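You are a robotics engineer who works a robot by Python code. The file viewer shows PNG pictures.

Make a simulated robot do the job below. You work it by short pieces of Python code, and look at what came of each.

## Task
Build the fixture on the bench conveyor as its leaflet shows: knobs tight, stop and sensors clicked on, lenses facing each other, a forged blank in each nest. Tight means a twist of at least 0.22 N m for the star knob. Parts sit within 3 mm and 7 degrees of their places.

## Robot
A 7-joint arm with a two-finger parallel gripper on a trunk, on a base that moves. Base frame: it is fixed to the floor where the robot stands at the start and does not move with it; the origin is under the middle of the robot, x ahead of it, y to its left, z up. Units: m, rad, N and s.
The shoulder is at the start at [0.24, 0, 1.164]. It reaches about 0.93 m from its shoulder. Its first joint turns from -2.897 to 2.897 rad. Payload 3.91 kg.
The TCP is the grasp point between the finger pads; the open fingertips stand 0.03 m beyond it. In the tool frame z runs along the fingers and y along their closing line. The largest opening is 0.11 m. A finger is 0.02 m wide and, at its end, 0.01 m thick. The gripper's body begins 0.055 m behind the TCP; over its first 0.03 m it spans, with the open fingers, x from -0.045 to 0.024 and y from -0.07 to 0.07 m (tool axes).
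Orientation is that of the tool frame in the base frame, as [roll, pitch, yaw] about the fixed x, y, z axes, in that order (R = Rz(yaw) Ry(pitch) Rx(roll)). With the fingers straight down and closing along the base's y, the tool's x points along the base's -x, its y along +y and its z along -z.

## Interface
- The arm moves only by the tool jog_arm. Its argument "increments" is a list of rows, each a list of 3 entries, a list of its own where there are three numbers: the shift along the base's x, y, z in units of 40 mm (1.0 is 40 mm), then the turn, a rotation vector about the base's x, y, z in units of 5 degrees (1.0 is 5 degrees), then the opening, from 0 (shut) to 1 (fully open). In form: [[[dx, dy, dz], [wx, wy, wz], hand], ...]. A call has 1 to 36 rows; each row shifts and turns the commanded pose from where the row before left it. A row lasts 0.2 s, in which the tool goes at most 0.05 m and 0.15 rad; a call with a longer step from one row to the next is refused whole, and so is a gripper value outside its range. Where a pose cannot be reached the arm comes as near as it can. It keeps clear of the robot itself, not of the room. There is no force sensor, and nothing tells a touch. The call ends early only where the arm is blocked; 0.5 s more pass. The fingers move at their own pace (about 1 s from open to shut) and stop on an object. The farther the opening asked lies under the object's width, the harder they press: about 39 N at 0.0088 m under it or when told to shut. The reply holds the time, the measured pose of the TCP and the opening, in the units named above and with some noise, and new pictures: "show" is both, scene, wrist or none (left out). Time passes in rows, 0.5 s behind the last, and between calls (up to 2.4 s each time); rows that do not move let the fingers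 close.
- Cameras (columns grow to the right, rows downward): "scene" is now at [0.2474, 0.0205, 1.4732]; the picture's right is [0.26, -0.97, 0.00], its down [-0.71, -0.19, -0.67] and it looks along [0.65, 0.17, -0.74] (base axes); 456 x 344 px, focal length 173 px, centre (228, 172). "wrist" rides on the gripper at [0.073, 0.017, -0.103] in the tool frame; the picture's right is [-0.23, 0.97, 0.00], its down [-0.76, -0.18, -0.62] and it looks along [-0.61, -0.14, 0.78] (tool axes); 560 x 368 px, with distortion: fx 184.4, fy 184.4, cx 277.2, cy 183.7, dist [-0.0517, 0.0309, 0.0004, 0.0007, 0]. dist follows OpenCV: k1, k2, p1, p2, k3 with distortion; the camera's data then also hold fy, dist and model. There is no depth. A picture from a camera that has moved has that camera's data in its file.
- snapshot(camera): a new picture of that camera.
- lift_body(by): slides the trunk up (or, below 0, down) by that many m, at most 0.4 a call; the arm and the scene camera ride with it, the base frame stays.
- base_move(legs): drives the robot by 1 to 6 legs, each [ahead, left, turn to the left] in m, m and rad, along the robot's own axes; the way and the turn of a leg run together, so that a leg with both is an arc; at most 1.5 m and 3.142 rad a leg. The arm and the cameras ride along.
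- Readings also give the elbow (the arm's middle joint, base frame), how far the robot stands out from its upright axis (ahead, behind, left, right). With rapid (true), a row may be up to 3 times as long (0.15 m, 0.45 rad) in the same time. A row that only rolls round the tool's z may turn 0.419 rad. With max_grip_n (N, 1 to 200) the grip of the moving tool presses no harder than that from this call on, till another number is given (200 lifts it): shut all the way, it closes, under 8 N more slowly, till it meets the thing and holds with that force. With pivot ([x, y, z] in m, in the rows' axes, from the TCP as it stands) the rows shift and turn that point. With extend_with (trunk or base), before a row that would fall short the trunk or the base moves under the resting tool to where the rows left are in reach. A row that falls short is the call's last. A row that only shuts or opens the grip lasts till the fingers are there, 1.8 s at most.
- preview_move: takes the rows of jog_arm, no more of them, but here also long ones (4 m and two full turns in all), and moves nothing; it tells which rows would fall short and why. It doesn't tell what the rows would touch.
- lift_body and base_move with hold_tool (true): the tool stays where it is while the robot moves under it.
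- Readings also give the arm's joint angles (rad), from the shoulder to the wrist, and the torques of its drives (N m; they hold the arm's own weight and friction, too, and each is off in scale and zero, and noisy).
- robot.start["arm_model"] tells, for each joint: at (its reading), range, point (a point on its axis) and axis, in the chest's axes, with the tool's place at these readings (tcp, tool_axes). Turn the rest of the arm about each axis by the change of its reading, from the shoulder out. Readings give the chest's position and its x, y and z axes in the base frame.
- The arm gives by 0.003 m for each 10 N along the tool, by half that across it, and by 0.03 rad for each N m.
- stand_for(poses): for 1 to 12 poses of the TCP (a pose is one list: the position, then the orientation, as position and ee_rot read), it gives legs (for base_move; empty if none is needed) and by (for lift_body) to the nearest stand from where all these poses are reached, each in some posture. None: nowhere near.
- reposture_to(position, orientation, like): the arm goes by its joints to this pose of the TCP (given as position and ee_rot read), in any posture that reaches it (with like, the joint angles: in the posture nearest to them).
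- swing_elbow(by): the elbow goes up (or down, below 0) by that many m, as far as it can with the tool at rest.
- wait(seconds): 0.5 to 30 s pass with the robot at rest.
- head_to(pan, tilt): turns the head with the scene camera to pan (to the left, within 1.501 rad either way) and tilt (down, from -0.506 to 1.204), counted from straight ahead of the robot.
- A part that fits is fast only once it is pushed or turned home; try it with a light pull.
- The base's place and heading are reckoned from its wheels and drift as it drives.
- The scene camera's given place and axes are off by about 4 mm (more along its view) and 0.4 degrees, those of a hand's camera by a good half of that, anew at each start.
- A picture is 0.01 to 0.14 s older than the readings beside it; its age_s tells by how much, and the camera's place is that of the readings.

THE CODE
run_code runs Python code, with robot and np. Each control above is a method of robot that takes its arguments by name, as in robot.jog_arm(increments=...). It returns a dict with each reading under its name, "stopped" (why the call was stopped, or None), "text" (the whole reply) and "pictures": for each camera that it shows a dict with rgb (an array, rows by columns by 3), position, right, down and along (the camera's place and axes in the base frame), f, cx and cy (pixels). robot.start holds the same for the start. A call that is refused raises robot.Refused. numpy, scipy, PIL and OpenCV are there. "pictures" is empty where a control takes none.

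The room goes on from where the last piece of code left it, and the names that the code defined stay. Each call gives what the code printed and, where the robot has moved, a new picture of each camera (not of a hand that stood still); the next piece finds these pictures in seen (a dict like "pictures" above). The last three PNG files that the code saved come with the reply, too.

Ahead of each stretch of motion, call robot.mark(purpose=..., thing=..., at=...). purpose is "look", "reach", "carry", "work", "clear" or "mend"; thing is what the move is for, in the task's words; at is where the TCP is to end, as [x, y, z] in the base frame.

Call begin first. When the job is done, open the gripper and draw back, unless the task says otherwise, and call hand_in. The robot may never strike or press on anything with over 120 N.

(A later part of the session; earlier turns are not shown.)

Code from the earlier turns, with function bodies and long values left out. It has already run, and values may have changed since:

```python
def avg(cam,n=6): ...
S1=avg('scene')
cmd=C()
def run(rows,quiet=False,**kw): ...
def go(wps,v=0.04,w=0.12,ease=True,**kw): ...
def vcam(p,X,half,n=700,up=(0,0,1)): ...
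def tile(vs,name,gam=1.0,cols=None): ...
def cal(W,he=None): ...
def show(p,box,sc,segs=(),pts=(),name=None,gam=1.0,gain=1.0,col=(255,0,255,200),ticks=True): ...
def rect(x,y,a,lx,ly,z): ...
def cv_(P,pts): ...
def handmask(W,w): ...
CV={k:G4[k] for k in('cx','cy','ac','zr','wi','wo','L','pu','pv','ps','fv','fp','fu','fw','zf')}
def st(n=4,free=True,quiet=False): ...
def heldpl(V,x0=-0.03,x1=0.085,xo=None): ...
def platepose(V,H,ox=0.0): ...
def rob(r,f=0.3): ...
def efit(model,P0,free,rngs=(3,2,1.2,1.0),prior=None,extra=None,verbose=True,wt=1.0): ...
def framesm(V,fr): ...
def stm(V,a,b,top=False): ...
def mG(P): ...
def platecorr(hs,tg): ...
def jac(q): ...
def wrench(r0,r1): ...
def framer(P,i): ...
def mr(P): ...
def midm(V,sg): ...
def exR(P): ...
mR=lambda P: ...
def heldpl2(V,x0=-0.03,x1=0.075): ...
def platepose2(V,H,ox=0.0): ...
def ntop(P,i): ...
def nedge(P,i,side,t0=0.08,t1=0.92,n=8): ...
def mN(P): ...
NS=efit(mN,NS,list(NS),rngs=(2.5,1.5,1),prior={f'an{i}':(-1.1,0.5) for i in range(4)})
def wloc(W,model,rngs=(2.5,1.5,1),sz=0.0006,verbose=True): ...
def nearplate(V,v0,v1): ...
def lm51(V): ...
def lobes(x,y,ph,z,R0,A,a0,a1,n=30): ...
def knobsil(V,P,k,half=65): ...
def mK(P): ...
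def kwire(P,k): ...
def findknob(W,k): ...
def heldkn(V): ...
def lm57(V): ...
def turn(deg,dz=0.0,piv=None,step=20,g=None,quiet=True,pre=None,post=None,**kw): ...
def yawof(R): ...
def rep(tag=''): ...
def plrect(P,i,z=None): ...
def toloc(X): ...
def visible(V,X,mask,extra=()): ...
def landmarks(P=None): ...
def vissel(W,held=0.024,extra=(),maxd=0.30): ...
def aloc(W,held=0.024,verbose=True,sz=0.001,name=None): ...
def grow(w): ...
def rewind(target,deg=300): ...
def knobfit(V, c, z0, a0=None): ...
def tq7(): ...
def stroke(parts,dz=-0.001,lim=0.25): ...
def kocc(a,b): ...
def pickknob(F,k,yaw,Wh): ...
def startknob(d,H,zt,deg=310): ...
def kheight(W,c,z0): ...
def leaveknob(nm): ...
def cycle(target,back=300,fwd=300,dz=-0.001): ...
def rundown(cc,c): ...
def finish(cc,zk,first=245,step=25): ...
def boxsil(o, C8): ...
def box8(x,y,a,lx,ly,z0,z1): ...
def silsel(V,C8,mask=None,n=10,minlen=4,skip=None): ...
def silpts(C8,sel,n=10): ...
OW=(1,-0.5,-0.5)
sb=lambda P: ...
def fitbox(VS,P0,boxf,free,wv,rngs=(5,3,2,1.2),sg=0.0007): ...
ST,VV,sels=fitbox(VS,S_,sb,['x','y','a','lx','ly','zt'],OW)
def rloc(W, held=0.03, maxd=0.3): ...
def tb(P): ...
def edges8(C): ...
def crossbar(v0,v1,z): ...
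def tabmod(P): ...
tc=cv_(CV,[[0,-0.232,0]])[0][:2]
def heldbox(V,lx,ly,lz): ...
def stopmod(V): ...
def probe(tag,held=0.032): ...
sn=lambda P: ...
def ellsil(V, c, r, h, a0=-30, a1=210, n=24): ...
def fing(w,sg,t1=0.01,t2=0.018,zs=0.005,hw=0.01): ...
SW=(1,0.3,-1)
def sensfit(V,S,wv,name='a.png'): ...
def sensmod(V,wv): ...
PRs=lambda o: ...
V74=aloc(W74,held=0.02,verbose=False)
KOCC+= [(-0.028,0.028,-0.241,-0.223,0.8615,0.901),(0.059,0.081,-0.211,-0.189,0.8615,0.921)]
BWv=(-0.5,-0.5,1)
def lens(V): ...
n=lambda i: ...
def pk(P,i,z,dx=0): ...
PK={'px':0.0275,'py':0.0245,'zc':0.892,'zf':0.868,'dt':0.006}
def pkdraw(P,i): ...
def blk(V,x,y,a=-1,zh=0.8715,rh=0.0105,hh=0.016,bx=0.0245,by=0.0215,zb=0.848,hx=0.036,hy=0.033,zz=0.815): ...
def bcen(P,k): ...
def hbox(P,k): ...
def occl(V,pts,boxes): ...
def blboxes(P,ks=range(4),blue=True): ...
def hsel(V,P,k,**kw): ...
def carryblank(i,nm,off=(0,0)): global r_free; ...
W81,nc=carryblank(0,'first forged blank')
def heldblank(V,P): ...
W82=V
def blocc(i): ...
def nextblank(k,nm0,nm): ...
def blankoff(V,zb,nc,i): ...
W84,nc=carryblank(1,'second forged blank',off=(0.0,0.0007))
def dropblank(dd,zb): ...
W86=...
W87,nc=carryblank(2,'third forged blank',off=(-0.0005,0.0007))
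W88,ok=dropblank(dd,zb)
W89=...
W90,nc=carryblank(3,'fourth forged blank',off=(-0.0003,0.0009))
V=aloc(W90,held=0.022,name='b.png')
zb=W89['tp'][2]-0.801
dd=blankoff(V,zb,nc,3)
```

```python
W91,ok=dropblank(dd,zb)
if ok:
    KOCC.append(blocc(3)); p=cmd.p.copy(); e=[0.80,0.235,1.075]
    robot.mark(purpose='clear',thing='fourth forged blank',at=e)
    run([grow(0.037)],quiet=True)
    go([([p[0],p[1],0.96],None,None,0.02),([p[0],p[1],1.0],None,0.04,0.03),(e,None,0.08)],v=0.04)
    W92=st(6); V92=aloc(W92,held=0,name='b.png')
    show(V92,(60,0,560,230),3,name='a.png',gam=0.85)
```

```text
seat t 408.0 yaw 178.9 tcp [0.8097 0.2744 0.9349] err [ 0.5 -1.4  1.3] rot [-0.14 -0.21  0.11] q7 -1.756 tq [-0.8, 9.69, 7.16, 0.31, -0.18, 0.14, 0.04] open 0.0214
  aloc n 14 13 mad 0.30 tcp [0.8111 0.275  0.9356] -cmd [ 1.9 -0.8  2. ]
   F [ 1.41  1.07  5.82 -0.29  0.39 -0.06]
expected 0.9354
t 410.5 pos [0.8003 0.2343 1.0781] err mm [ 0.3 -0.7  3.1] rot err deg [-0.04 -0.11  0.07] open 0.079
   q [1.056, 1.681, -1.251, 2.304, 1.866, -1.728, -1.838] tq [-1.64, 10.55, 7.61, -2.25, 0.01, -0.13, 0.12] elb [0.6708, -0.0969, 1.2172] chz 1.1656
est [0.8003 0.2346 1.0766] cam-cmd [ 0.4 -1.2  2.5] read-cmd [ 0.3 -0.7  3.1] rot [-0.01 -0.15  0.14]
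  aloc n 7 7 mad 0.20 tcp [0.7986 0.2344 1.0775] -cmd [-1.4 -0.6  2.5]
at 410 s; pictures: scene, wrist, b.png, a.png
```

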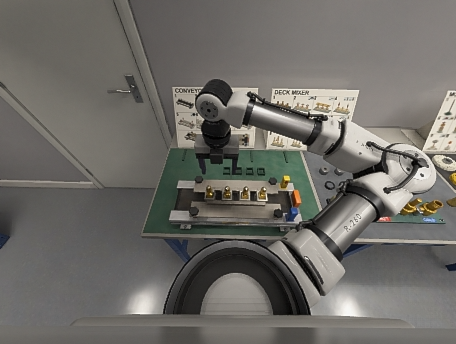

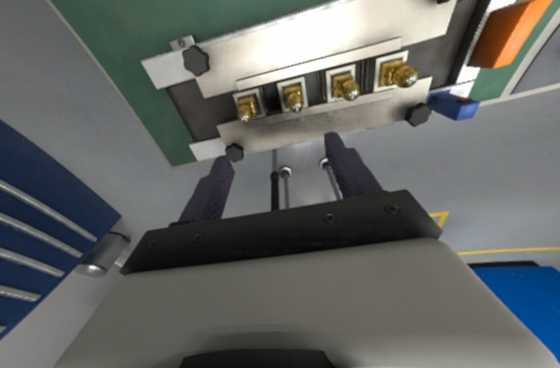

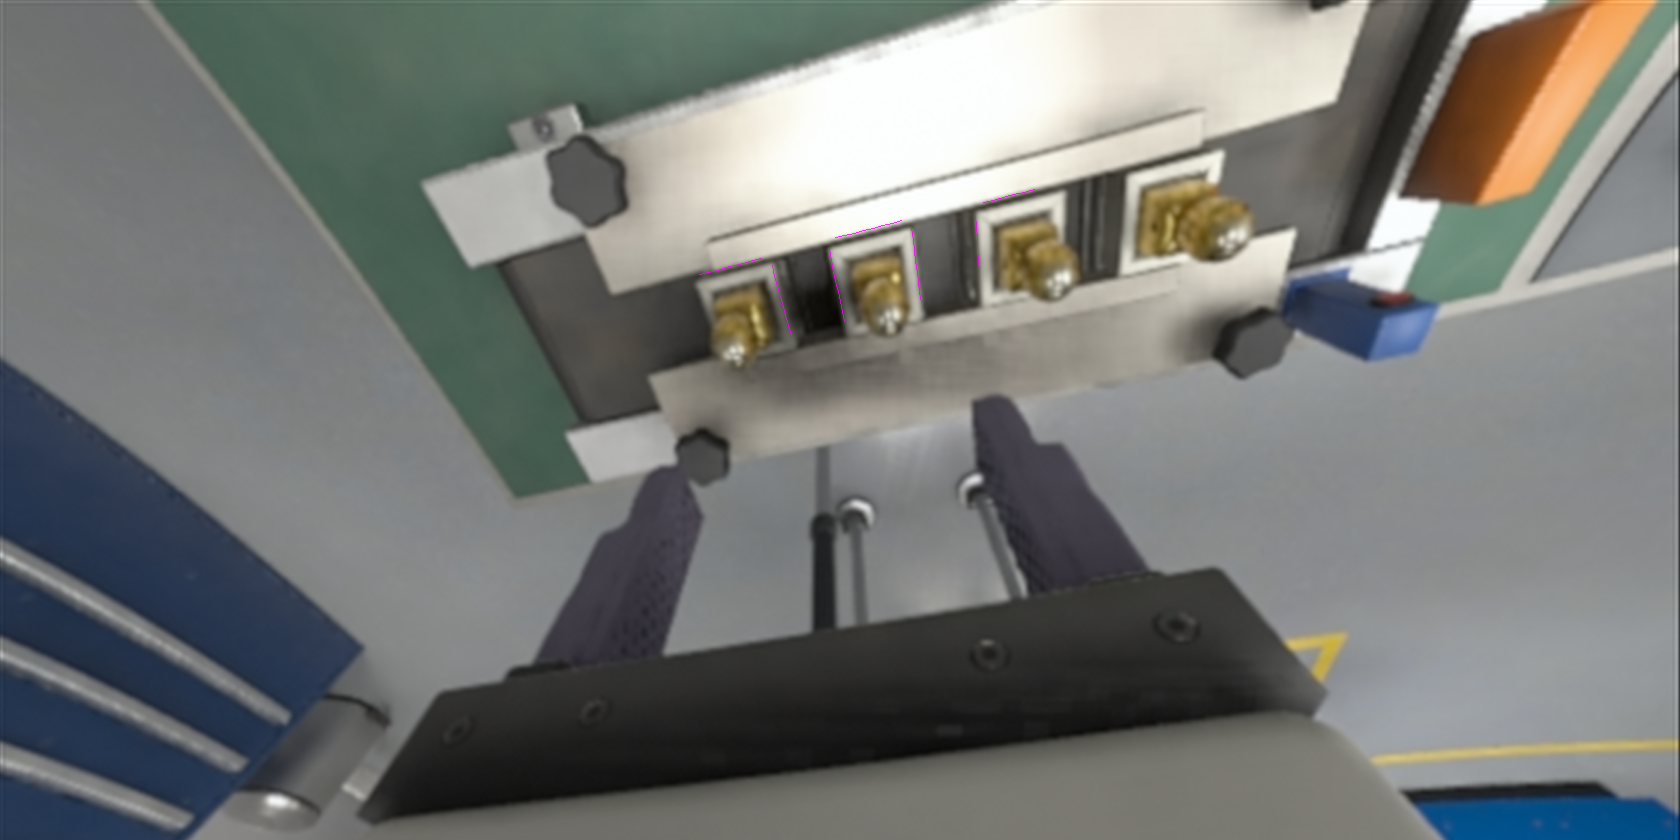

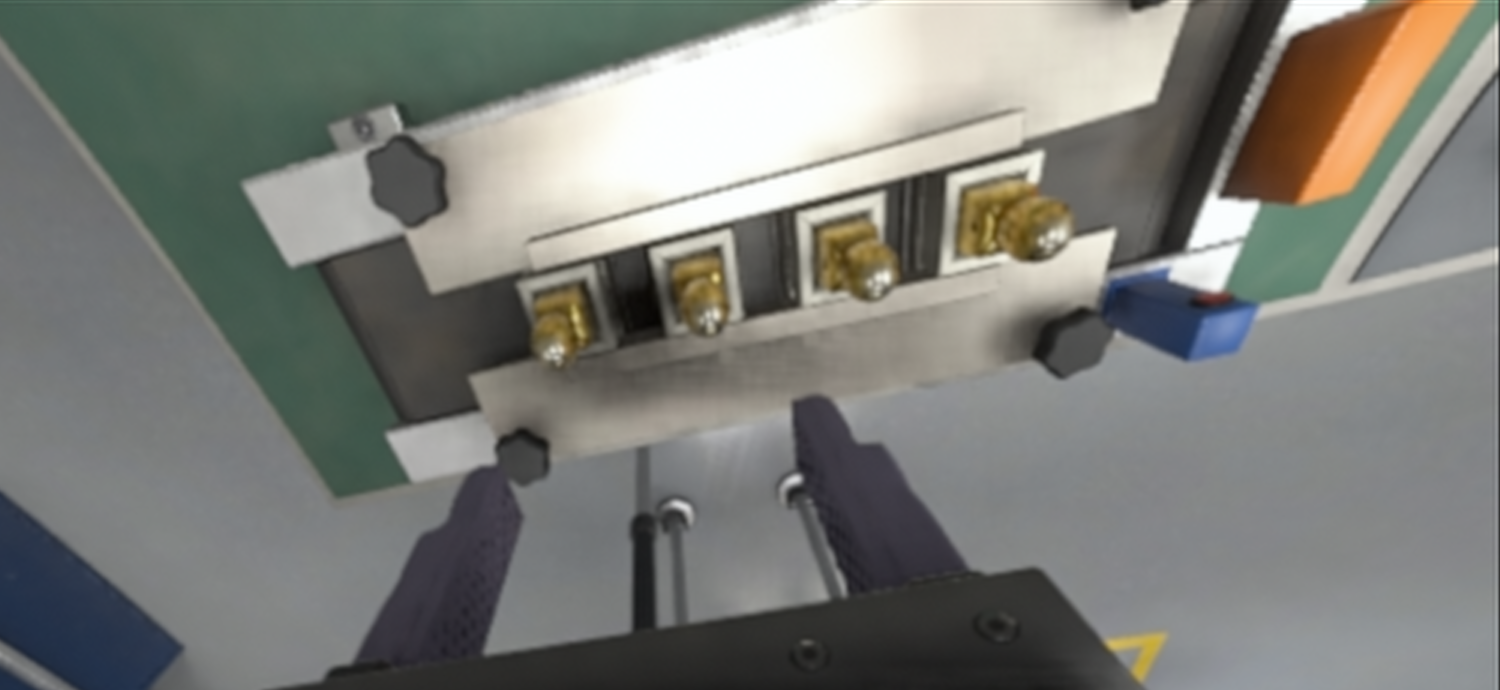

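```python
Wf=cal(W92); sel=vissel(Wf,0,KOCC,0.45); L=landmarks()
Vf=wloc(Wf,lambda V:[(V,L[j][0][g],*L[j][1:]) for j,g in sel],rngs=(2,1.2,1),sz=0.001)
V81=aloc(W81,held=0.022,verbose=False); V84=aloc(W84,held=0.022,verbose=False); V87=aloc(W87,held=0.022,verbose=False); V90=aloc(W90,held=0.022,verbose=False)
def chk(nm,Vs,P0,boxf,wv):
    sels=[silsel(V,boxf(P0),handmask(V,V['raw']['open']),skip=lambda s:s[:,2]<P0['zb']+0.004) for V in Vs]
    P=efit(lambda Q:[(V,s,'edge',wv) for V,sl in zip(Vs,sels) for s in silpts(boxf(Q),sl)],P0,['x','y','a','zt'],rngs=(2,1.5,1),verbose=False)
    print(nm,'offset mm',np.round([(P[k]-P0[k])*1e3 for k in('x','y','zt')],1),'deg',round(P['a']-P0['a'],1))
chk('stop',[V81,V84,V74],dict(x=tc[0],y=tc[1],a=CV['ac'],lx=ST['ly'],ly=ST['lx'],zb=0.8612,zt=0.8612+0.0391),sb,OW)
for nm,sg,wv,Vs in(('blue',-1,BWv,[V81,V84,V87,Vf]),('yellow',1,SW,[V81])):
    q=cv_(CV,[[sg*CV['pu'],CV['pv'],0]])[0]; chk(nm,Vs,dict(x=q[0],y=q[1],a=CV['ac'],lx=0.0216,ly=0.0216,zb=0.8615,zt=0.8615+0.059),sn,wv)
segs=[]
for i in range(4):
    c_=cv_(CV,[[0,-0.099+0.066*i,0]])[0]
    segs+=[ellsil(Vf,np.array([c_[0],c_[1],0.8715+0.0675]),0.0105,0.016,0,360),rect(c_[0],c_[1],CV['ac'],0.025,0.022,0.9145)[[0,1,2,3,0]],rect(c_[0],c_[1],CV['ac'],NS['ntx'],NS['nty'],NS['nz'])[[0,1,2,3,0]]]
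show(Vf,(215,30,440,140),7,segs,name='a.png',gam=0.85)
Sf=avg('scene',6)
tile([show(S1,(130,130,456,250),4,gam=0.9),show(Sf,(130,130,456,250),4,gam=0.9)],'b.png',1,1)
show(Sf,(160,160,320,235),9,name='c.png',gam=0.9)
```

```text
res [0.21, -0.04, -0.05, -0.22, -0.12, -0.04, -0.04, -0.08, -0.07, -0.13, 0.07, -0.07, 0.11, -0.61, -0.41, 0.4, 0.04, 0.2, 0.36, -0.01, -0.46, -0.32, -0.14, 0.36, 0.05, 0.02, -0.63, 0.54] shift [ 1.1 -0.3  1. ] 0.05 tcp [0.8014 0.2343 1.0776] -cmd [ 1.4 -0.7  2.6]
stop offset mm [-0.4 -1.3 -0.3] deg 1.3
blue offset mm [-0.5 -0.7 -0.1] deg -2.0
yellow offset mm [ -1.5  -7.6 -12.5] deg 0.6
at 410 s; pictures: a.png, b.png, c.png
```

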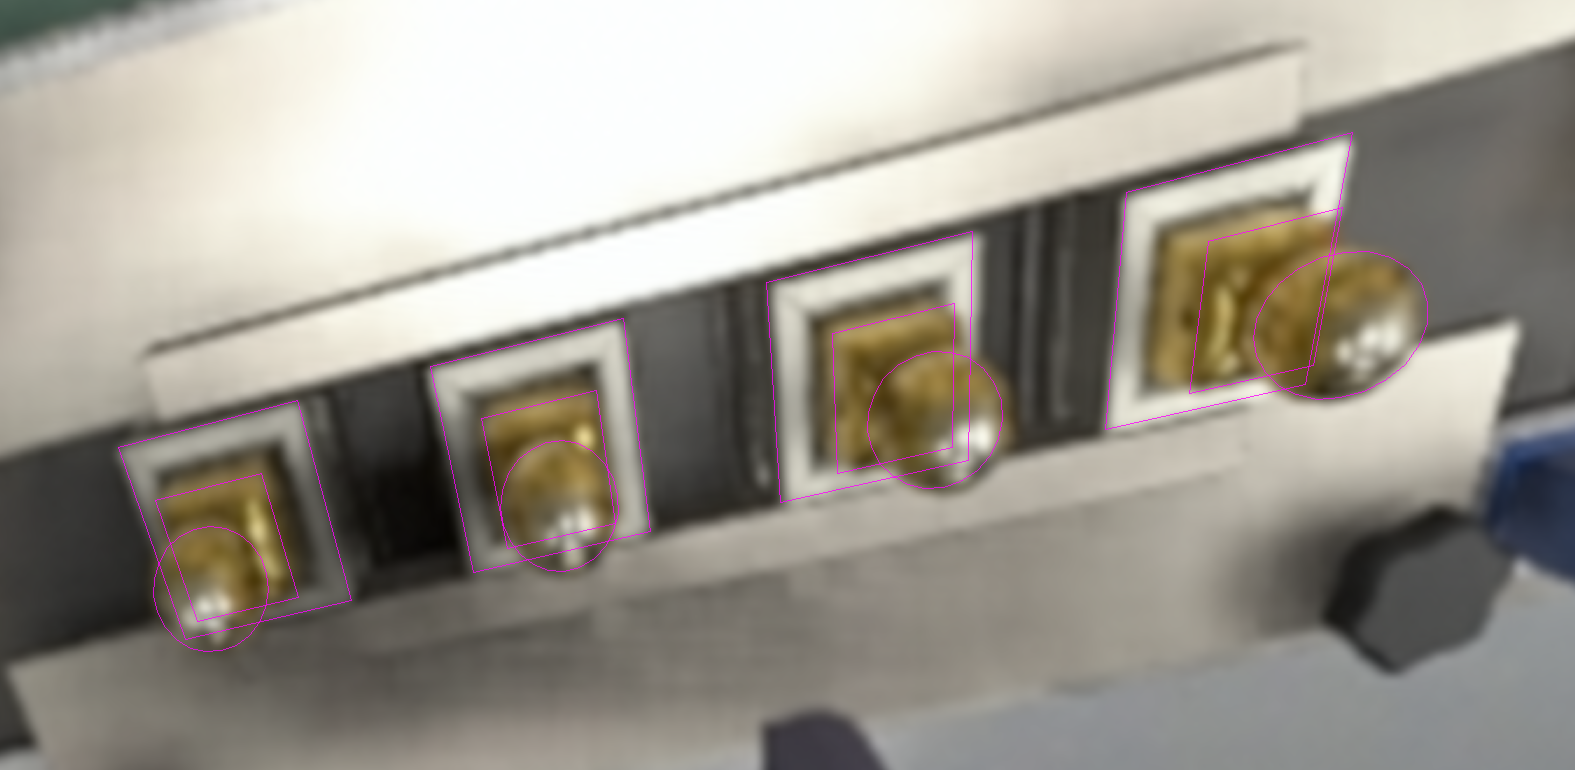

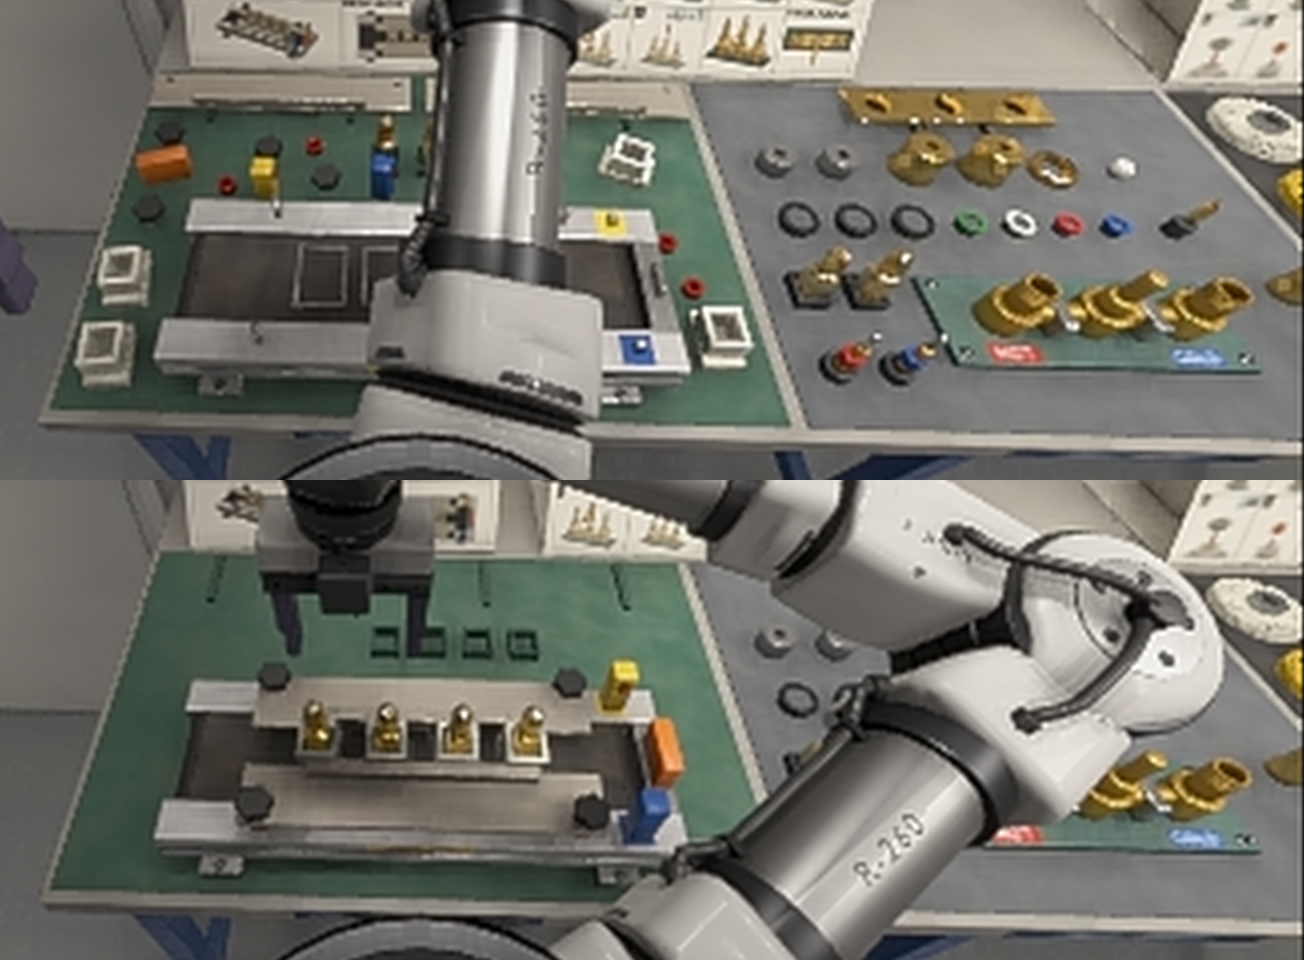

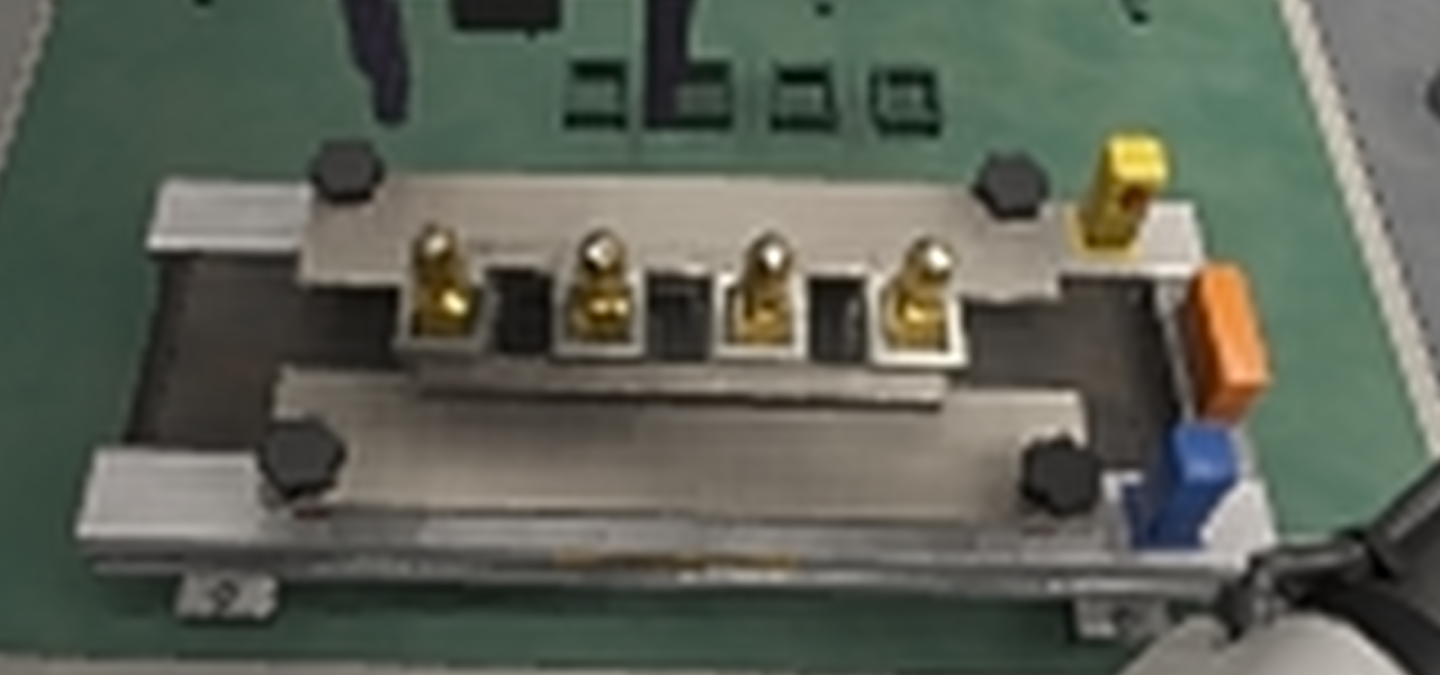

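```python
q=cv_(CV,[[CV['pu'],CV['pv'],0]])[0]; Pn=dict(x=q[0],y=q[1],a=CV['ac'],lx=0.0216,ly=0.0216,zb=0.8615,zt=0.9205)
V82=W82; Vs=[V81,V82,cal(W86),V84]
ims=[show(vcam(V,[q[0],q[1],0.89],0.05,450),(0,0,450,450),1,edges8(sn(Pn)),gam=0.8) for V in Vs]
tile(ims,'a.png',1,4)
chk('yellow',[V81,V82,cal(W86)],Pn,sn,SW)
```

```text
yellow offset mm [ 0.1 -0.1  0.6] deg -1.4
at 410 s; pictures: a.png
```

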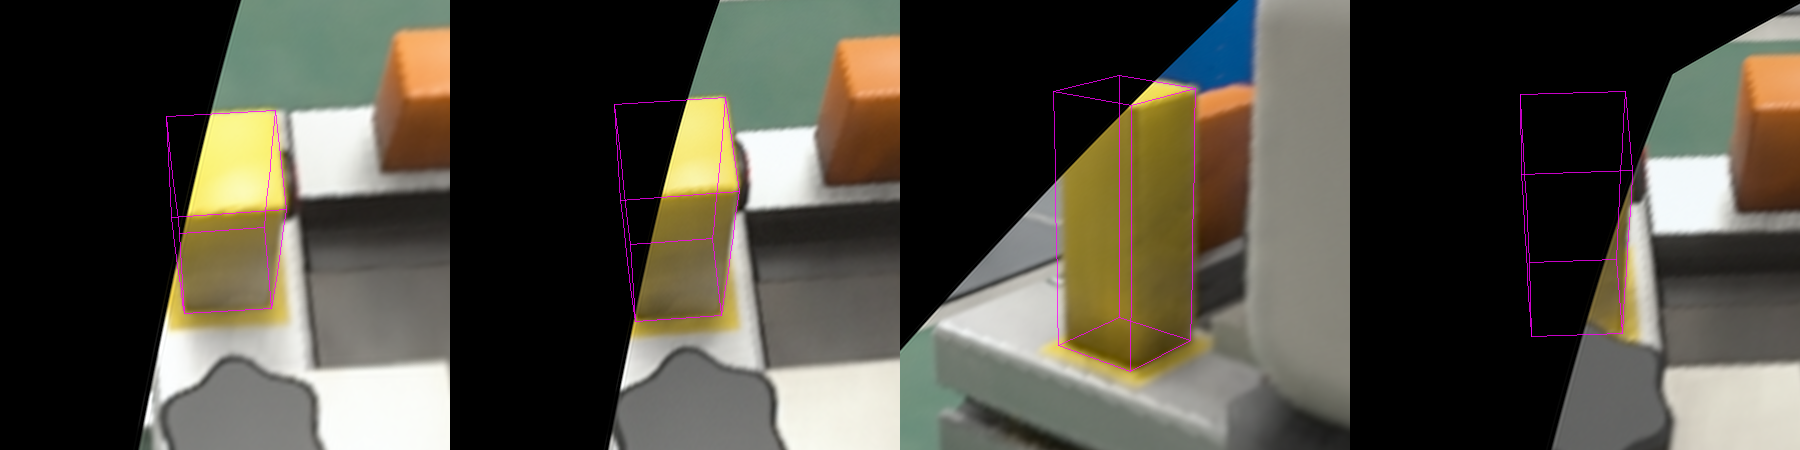

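Request:
hand_in()

```text
Handed in.
```

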